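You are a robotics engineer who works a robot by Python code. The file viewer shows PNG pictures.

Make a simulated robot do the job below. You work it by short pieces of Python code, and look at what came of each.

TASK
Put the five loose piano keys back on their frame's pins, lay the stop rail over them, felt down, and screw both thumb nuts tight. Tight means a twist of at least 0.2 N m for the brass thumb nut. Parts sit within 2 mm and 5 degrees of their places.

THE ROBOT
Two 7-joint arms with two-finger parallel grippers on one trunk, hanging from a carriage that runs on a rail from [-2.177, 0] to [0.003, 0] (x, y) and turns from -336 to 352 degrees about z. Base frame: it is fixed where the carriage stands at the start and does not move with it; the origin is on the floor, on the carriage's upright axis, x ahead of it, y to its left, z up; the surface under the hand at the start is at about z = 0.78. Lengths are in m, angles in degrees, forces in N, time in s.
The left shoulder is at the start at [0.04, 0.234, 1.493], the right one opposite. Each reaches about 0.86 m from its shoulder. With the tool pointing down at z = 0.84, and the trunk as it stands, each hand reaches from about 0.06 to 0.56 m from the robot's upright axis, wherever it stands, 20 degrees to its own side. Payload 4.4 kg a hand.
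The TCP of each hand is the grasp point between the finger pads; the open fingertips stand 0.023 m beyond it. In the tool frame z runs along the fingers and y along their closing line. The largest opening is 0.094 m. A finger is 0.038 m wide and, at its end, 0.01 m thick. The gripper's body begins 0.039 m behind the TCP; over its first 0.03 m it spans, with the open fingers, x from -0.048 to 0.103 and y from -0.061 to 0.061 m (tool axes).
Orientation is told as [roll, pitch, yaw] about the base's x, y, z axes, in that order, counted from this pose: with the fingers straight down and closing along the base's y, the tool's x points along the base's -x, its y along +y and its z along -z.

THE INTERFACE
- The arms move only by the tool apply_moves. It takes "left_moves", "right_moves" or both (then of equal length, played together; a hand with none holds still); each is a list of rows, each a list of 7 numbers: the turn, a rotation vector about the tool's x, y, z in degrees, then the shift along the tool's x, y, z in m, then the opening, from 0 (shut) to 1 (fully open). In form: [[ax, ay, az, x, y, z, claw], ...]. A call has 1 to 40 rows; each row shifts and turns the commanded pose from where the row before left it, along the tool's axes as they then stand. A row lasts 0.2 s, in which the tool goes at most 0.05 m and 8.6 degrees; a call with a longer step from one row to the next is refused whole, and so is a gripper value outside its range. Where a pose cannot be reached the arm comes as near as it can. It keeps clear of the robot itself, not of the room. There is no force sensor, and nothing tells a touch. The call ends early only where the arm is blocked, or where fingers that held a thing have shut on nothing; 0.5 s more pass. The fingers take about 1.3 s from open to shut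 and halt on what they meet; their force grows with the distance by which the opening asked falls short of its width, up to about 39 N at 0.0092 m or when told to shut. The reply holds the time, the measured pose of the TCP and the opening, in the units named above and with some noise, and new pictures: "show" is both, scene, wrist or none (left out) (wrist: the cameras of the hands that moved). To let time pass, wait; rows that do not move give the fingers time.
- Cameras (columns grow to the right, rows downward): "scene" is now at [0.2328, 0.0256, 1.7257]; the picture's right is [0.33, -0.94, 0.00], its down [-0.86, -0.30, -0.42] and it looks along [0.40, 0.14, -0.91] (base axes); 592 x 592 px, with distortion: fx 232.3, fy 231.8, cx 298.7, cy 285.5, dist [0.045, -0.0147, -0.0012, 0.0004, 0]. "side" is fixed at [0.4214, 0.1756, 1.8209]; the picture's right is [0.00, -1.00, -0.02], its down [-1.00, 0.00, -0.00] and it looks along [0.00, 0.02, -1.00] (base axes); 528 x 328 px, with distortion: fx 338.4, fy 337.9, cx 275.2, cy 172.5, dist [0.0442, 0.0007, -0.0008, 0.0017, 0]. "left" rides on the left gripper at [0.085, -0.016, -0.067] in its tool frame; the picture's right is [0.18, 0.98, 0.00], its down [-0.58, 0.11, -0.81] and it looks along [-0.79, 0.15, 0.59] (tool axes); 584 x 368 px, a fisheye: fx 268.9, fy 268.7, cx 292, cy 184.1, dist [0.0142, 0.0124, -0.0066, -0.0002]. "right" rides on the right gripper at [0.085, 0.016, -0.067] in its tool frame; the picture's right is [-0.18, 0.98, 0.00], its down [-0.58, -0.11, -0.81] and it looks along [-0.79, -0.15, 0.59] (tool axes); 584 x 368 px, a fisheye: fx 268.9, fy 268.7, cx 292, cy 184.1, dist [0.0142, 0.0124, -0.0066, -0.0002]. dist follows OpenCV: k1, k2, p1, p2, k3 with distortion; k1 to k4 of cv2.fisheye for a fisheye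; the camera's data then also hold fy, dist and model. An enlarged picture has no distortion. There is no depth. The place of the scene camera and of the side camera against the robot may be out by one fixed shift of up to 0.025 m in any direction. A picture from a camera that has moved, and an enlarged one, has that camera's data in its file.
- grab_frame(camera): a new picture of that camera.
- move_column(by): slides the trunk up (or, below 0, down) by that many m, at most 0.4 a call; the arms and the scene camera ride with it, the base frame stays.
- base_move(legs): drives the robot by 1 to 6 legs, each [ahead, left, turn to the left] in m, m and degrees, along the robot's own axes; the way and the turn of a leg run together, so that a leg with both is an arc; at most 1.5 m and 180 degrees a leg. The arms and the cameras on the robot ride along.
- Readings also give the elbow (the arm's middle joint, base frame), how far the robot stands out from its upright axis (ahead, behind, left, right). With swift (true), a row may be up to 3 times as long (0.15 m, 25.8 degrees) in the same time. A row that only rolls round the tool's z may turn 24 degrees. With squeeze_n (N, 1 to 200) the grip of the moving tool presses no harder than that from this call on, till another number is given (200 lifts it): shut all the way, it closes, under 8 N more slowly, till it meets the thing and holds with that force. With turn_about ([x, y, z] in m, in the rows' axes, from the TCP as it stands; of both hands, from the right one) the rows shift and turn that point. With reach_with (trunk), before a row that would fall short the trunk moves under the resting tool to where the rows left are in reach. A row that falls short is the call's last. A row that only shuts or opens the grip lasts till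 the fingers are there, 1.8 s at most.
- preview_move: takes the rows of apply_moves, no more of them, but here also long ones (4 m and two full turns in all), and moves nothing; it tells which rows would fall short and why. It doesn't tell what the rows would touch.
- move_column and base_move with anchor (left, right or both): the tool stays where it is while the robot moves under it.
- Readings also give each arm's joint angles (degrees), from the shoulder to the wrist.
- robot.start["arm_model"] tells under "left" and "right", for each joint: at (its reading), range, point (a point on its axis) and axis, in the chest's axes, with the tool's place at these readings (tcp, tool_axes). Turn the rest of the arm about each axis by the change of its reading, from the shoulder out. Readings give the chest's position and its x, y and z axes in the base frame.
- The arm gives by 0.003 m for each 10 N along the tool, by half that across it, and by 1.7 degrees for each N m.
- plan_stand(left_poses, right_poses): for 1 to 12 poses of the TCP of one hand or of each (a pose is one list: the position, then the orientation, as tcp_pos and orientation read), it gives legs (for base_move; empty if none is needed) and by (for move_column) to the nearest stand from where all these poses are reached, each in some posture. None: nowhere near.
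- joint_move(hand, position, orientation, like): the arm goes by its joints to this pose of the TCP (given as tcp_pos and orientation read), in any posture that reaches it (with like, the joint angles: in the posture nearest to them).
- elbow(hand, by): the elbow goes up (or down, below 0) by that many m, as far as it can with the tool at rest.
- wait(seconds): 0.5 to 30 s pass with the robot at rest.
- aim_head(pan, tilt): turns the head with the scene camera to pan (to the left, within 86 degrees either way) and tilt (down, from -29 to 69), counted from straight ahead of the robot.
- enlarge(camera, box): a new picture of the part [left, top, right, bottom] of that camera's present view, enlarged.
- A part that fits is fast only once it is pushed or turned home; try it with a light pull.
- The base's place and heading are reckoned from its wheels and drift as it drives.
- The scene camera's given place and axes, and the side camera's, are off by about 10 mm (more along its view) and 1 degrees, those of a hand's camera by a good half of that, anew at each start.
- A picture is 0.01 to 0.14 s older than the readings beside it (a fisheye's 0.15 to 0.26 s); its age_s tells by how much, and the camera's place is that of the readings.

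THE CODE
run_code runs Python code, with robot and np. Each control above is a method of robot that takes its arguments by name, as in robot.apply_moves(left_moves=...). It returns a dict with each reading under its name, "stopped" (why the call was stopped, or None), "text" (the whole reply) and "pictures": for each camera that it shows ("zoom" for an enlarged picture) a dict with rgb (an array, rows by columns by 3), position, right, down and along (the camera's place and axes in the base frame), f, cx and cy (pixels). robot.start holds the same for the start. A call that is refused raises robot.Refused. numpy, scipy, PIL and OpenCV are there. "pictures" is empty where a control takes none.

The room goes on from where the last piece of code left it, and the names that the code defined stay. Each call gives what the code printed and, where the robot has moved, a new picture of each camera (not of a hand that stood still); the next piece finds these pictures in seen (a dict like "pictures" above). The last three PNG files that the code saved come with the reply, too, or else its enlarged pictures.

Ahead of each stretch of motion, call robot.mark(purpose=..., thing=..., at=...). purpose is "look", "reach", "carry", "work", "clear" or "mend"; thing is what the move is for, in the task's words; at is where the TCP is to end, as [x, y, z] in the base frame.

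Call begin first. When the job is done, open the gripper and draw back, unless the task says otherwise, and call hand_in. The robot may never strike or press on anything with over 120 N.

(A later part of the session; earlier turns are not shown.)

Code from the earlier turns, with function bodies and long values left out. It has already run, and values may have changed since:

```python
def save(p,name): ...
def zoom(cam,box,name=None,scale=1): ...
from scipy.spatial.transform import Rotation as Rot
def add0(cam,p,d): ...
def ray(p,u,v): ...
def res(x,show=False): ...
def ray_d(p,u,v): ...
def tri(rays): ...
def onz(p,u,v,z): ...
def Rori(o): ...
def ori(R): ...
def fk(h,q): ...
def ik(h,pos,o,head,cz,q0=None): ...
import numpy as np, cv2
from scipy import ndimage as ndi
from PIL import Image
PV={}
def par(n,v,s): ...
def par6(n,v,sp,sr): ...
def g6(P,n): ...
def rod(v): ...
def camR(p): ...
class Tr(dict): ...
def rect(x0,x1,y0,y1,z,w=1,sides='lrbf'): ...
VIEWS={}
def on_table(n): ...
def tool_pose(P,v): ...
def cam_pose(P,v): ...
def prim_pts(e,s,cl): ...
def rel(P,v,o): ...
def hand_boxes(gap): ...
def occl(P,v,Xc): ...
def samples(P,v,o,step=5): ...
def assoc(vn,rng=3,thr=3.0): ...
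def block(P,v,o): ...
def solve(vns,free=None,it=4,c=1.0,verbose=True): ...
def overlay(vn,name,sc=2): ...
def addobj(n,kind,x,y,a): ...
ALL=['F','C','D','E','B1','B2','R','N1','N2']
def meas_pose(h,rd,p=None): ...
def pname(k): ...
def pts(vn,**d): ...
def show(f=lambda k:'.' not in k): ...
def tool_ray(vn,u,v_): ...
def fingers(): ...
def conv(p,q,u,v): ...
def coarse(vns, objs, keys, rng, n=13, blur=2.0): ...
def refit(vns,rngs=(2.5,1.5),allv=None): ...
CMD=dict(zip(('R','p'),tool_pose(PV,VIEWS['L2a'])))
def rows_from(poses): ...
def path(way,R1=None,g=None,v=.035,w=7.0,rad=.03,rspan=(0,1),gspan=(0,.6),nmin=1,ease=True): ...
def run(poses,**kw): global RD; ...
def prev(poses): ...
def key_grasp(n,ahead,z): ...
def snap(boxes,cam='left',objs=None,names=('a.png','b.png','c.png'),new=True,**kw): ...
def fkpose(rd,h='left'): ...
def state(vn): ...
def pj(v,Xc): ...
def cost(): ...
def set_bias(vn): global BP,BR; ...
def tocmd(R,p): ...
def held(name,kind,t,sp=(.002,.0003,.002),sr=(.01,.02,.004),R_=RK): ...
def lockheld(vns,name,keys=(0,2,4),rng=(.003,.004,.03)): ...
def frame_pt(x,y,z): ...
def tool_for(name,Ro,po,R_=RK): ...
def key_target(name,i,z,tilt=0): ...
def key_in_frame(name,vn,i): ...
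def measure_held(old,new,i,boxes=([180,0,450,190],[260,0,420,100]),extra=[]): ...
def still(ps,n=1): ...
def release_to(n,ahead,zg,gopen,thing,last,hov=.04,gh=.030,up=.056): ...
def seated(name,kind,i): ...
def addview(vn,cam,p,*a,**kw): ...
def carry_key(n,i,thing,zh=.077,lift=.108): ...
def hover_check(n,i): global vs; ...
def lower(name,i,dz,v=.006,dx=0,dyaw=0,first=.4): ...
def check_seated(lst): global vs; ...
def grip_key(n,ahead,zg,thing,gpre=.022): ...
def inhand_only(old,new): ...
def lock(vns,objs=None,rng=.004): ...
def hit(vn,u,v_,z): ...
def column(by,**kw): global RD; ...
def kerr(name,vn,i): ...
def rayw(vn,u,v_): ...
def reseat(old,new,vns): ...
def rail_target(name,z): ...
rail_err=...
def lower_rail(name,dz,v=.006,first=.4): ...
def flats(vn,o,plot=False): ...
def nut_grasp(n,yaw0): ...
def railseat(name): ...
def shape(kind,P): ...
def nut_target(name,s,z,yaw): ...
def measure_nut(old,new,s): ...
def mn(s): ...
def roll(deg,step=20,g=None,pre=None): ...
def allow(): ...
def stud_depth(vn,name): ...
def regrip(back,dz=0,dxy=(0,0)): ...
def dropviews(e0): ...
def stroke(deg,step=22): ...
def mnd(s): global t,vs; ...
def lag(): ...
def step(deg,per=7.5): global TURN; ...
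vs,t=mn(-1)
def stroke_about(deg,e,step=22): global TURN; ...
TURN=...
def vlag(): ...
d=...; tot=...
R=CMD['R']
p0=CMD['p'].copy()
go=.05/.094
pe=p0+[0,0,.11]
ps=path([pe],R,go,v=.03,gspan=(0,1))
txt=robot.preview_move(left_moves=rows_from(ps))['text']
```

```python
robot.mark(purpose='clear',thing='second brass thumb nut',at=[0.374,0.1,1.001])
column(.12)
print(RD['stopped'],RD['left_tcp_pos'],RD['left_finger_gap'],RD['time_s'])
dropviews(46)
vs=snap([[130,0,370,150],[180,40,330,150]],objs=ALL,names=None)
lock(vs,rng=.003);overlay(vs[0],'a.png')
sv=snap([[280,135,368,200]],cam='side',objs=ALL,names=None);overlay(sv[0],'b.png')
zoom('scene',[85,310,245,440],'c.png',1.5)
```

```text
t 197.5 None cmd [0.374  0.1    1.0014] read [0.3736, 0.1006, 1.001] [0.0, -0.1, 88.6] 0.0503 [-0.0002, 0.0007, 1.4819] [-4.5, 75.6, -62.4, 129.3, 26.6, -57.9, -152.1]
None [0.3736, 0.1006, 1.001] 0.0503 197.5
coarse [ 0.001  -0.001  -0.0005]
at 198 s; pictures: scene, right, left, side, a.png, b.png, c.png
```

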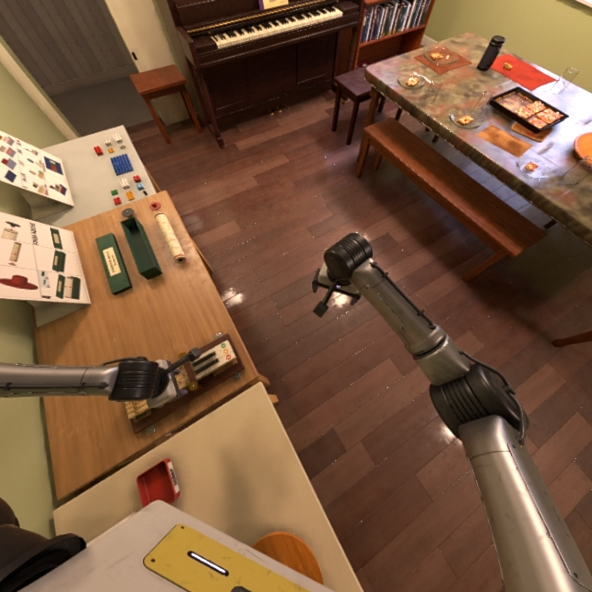

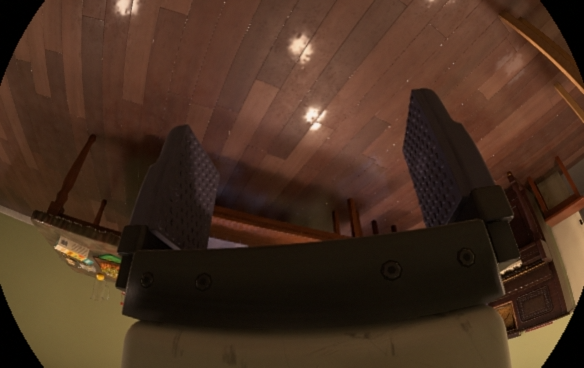

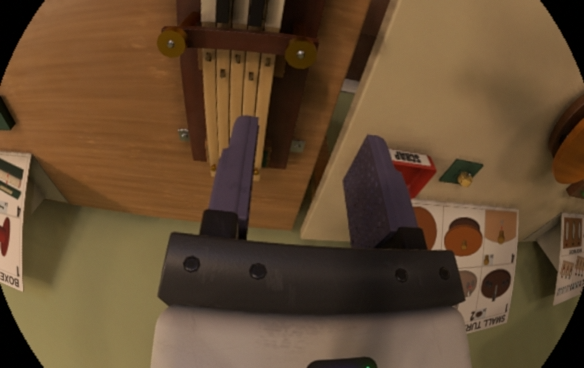

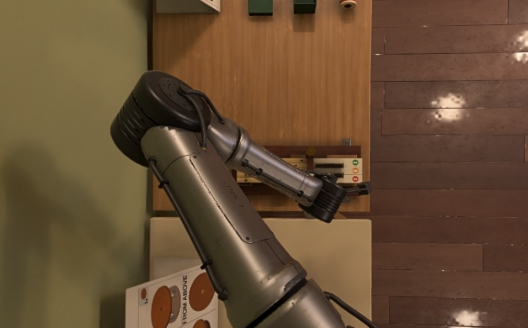

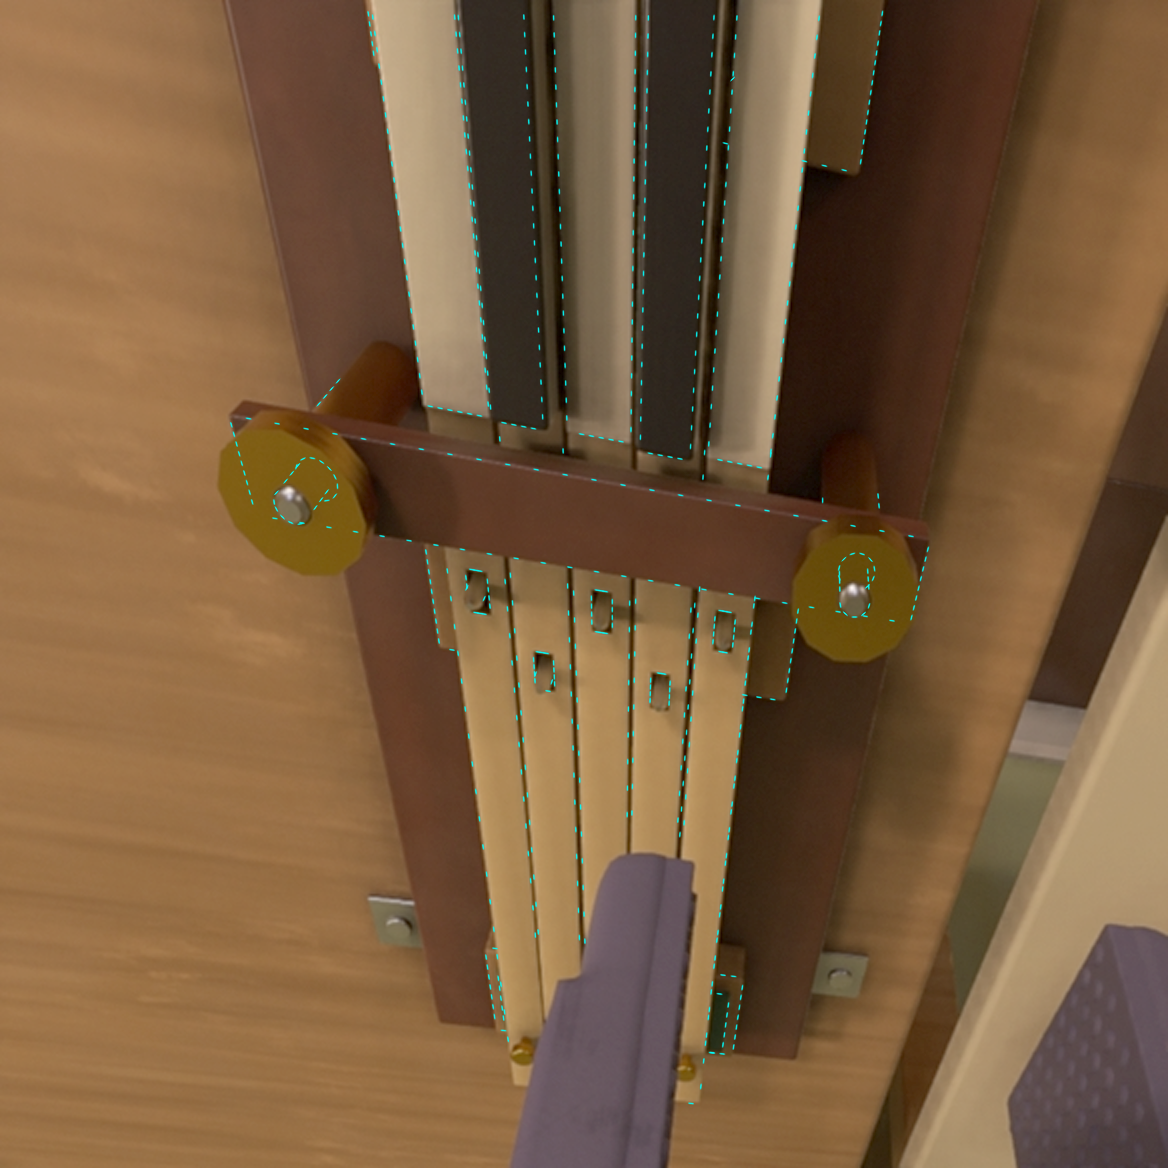

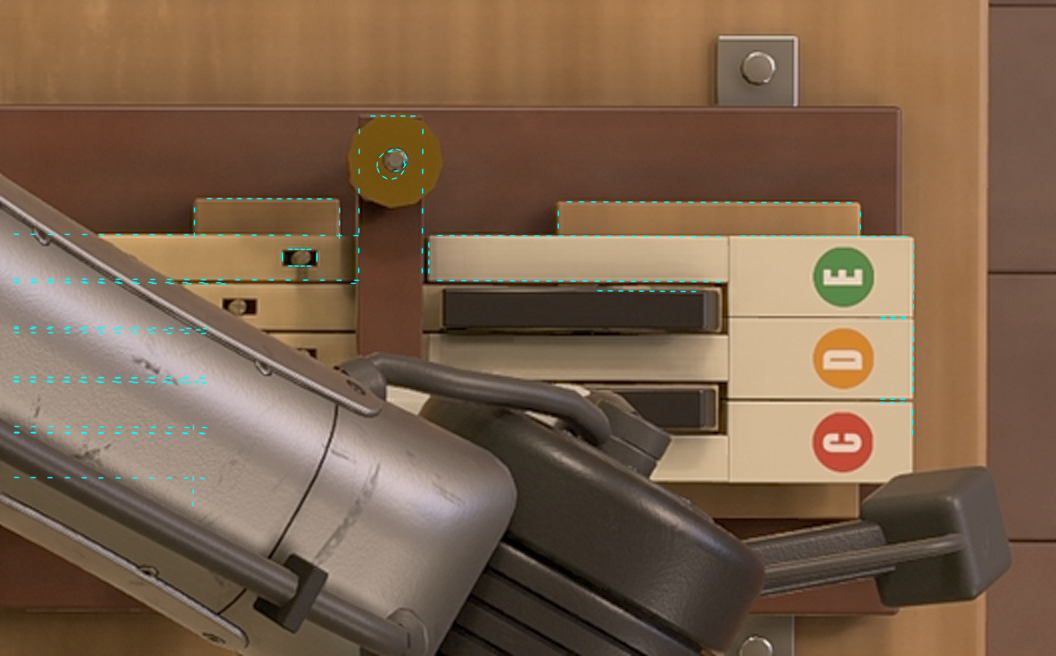

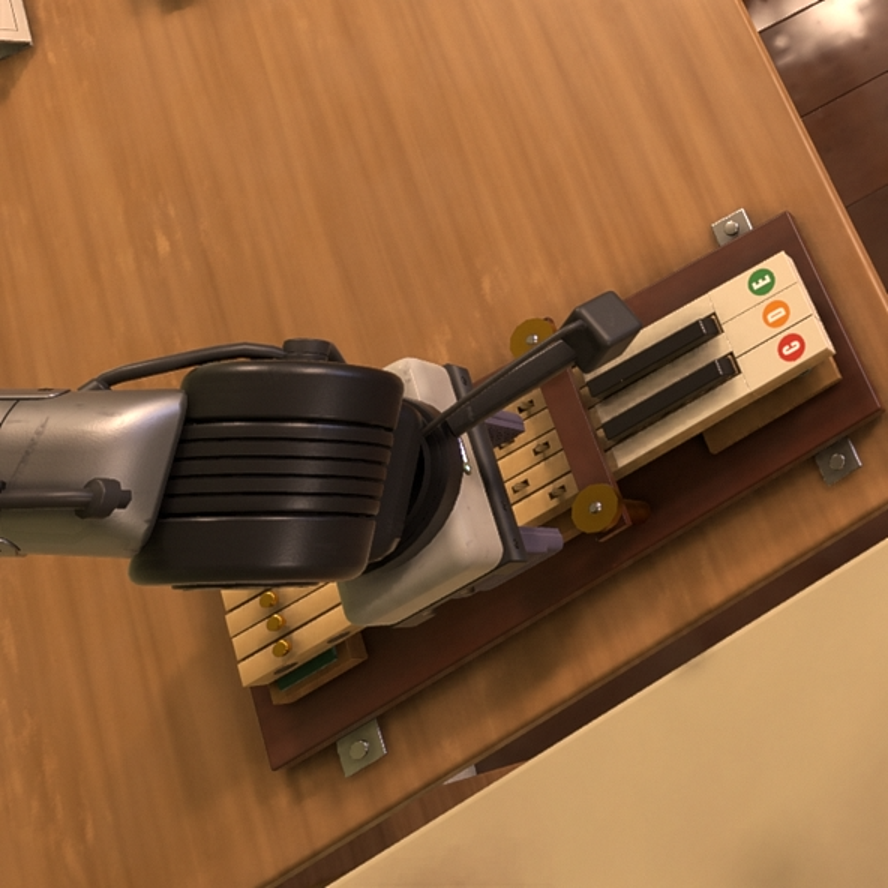

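```python
for i,n in enumerate(['C','Cs','D','Ds','E']): print(n,end=' ');key_in_frame('t'+n,vs[0],i)
rail_err('sR2',vs[0])
def phase(vn,s,a0=0,a1=360):
    v=VIEWS[vn];R_,t_,cl=rel(PV,v,'F');im=v['p']['rgb'].astype(float);out=[]
    th=np.radians(np.arange(a0,a1,1.));rr=np.arange(.0115,.0142,.00002)
    P=np.stack([s*PV['xpo']+rr[None]*np.cos(th[:,None]),PV['ypo']+rr[None]*np.sin(th[:,None]),np.full((len(th),len(rr)),.0762+PV['Nh'])],-1).reshape(-1,3)
    uv=pj(v,P@R_.T+t_)-.5
    I=np.stack([ndi.map_coordinates(im[:,:,c],[uv[:,1],uv[:,0]],order=1) for c in range(3)],-1).reshape(len(th),len(rr),3)
    g=-ndi.gaussian_filter(I[...,1]-I[...,2],(1,4),order=(0,1));r=rr[g.argmax(1)]
    A=np.c_[np.ones_like(th),np.cos(th),np.sin(th),np.cos(2*th),np.sin(2*th),np.cos(12*th),np.sin(12*th)];w=np.ones_like(th)
    for _ in range(10):
        c=np.linalg.lstsq(A*w[:,None],r*w,rcond=None)[0];w=1/np.sqrt(1+((r-A@c)/1e-4)**2)
    return round(np.degrees(np.arctan2(c[6],c[5]))/12%30,1),round(np.hypot(c[5],c[6])*1e3,2)
v2=snap([[145,15,205,70],[272,25,332,80]],objs=ALL,names=None,new=False)
print('now: nut1',phase(v2[0],1),phase(sv[0],1),'nut2',phase(v2[1],-1))
print('at release: nut1',(-110.12+.07+15)%30,'nut2',(89.51+8.14+15)%30)
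a=robot.start['pictures']['side']['rgb'];b=robot.grab_frame(camera='side')['pictures']['side']['rgb']
Image.fromarray(np.hstack([a[:,100:420],b[:,100:420]])).resize((1440,738),Image.BICUBIC).save('a.png')
zoom('left',[340,100,584,340],'b.png',1.3)
```

```text
C key: hole-pin mm [-0.07  0.68  0.29] front [0.07 0.68 0.45] pitch,roll,yaw deg [-0.06  0.64  0.05] in hand [-0.07  0.68  0.29 -1.11 11.14  0.95]
Cs key: hole-pin mm [0.55 0.28 0.19] front [0.49 0.28 0.19] pitch,roll,yaw deg [-0.   -0.42 -0.03] in hand [ 0.55  0.28  0.19 -0.02 -7.27 -0.53]
D key: hole-pin mm [0.22 0.64 0.31] front [0.22 0.64 0.4 ] pitch,roll,yaw deg [-0.04  0.12 -0.  ] in hand [ 0.22  0.64  0.31 -0.64  2.12 -0.01]
Ds key: hole-pin mm [ 0.01 -0.43  0.32] front [-0.38 -0.43  0.48] pitch,roll,yaw deg [-0.08  0.43 -0.2 ] in hand [ 0.01 -0.43  0.32 -1.42  7.44 -3.47]
E key: hole-pin mm [-0.39  0.68  0.31] front [-0.44  0.68  0.42] pitch,roll,yaw deg [-0.05  0.77 -0.02] in hand [-0.39  0.68  0.31 -0.79 13.39 -0.35]
hole 1 [-0.68  0.11  0.2 ] hole -1 [-0.58  0.17  0.42] rot [-0.44 -0.11  0.03] [-0.63  0.13  0.31 -7.69 -1.99  0.55]
now: nut1 (np.float64(1.0), np.float64(0.04)) (np.float64(24.6), np.float64(0.15)) nut2 (np.float64(23.3), np.float64(0.07))
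at release: nut1 24.94999999999999 nut2 22.650000000000006
at 198 s; pictures: a.png, b.png
```

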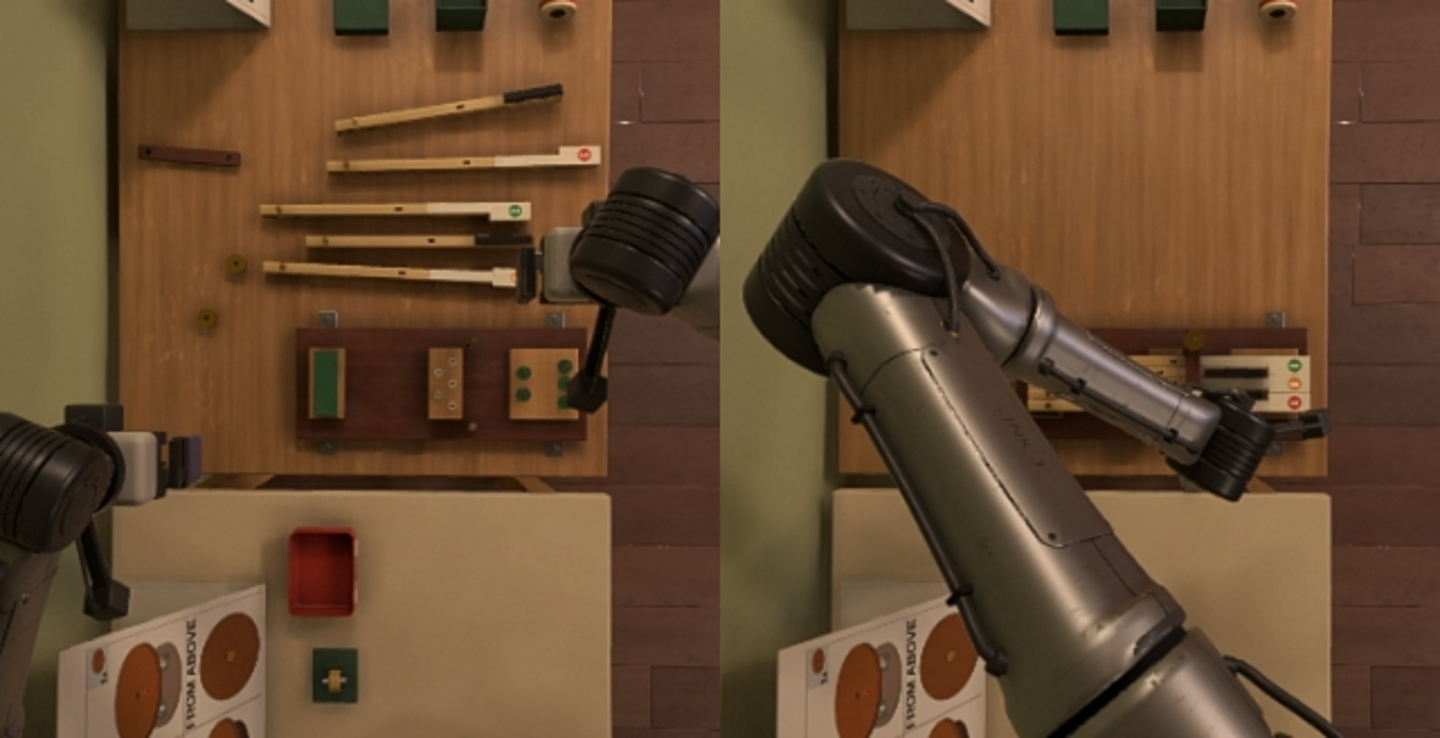

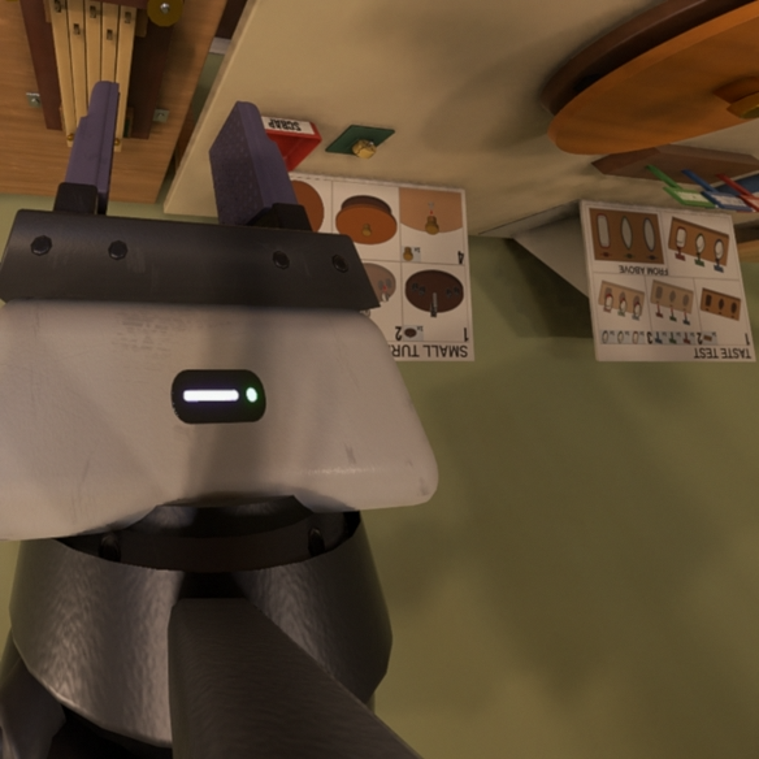

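Request:
hand_in()

```text
Handed in.
```

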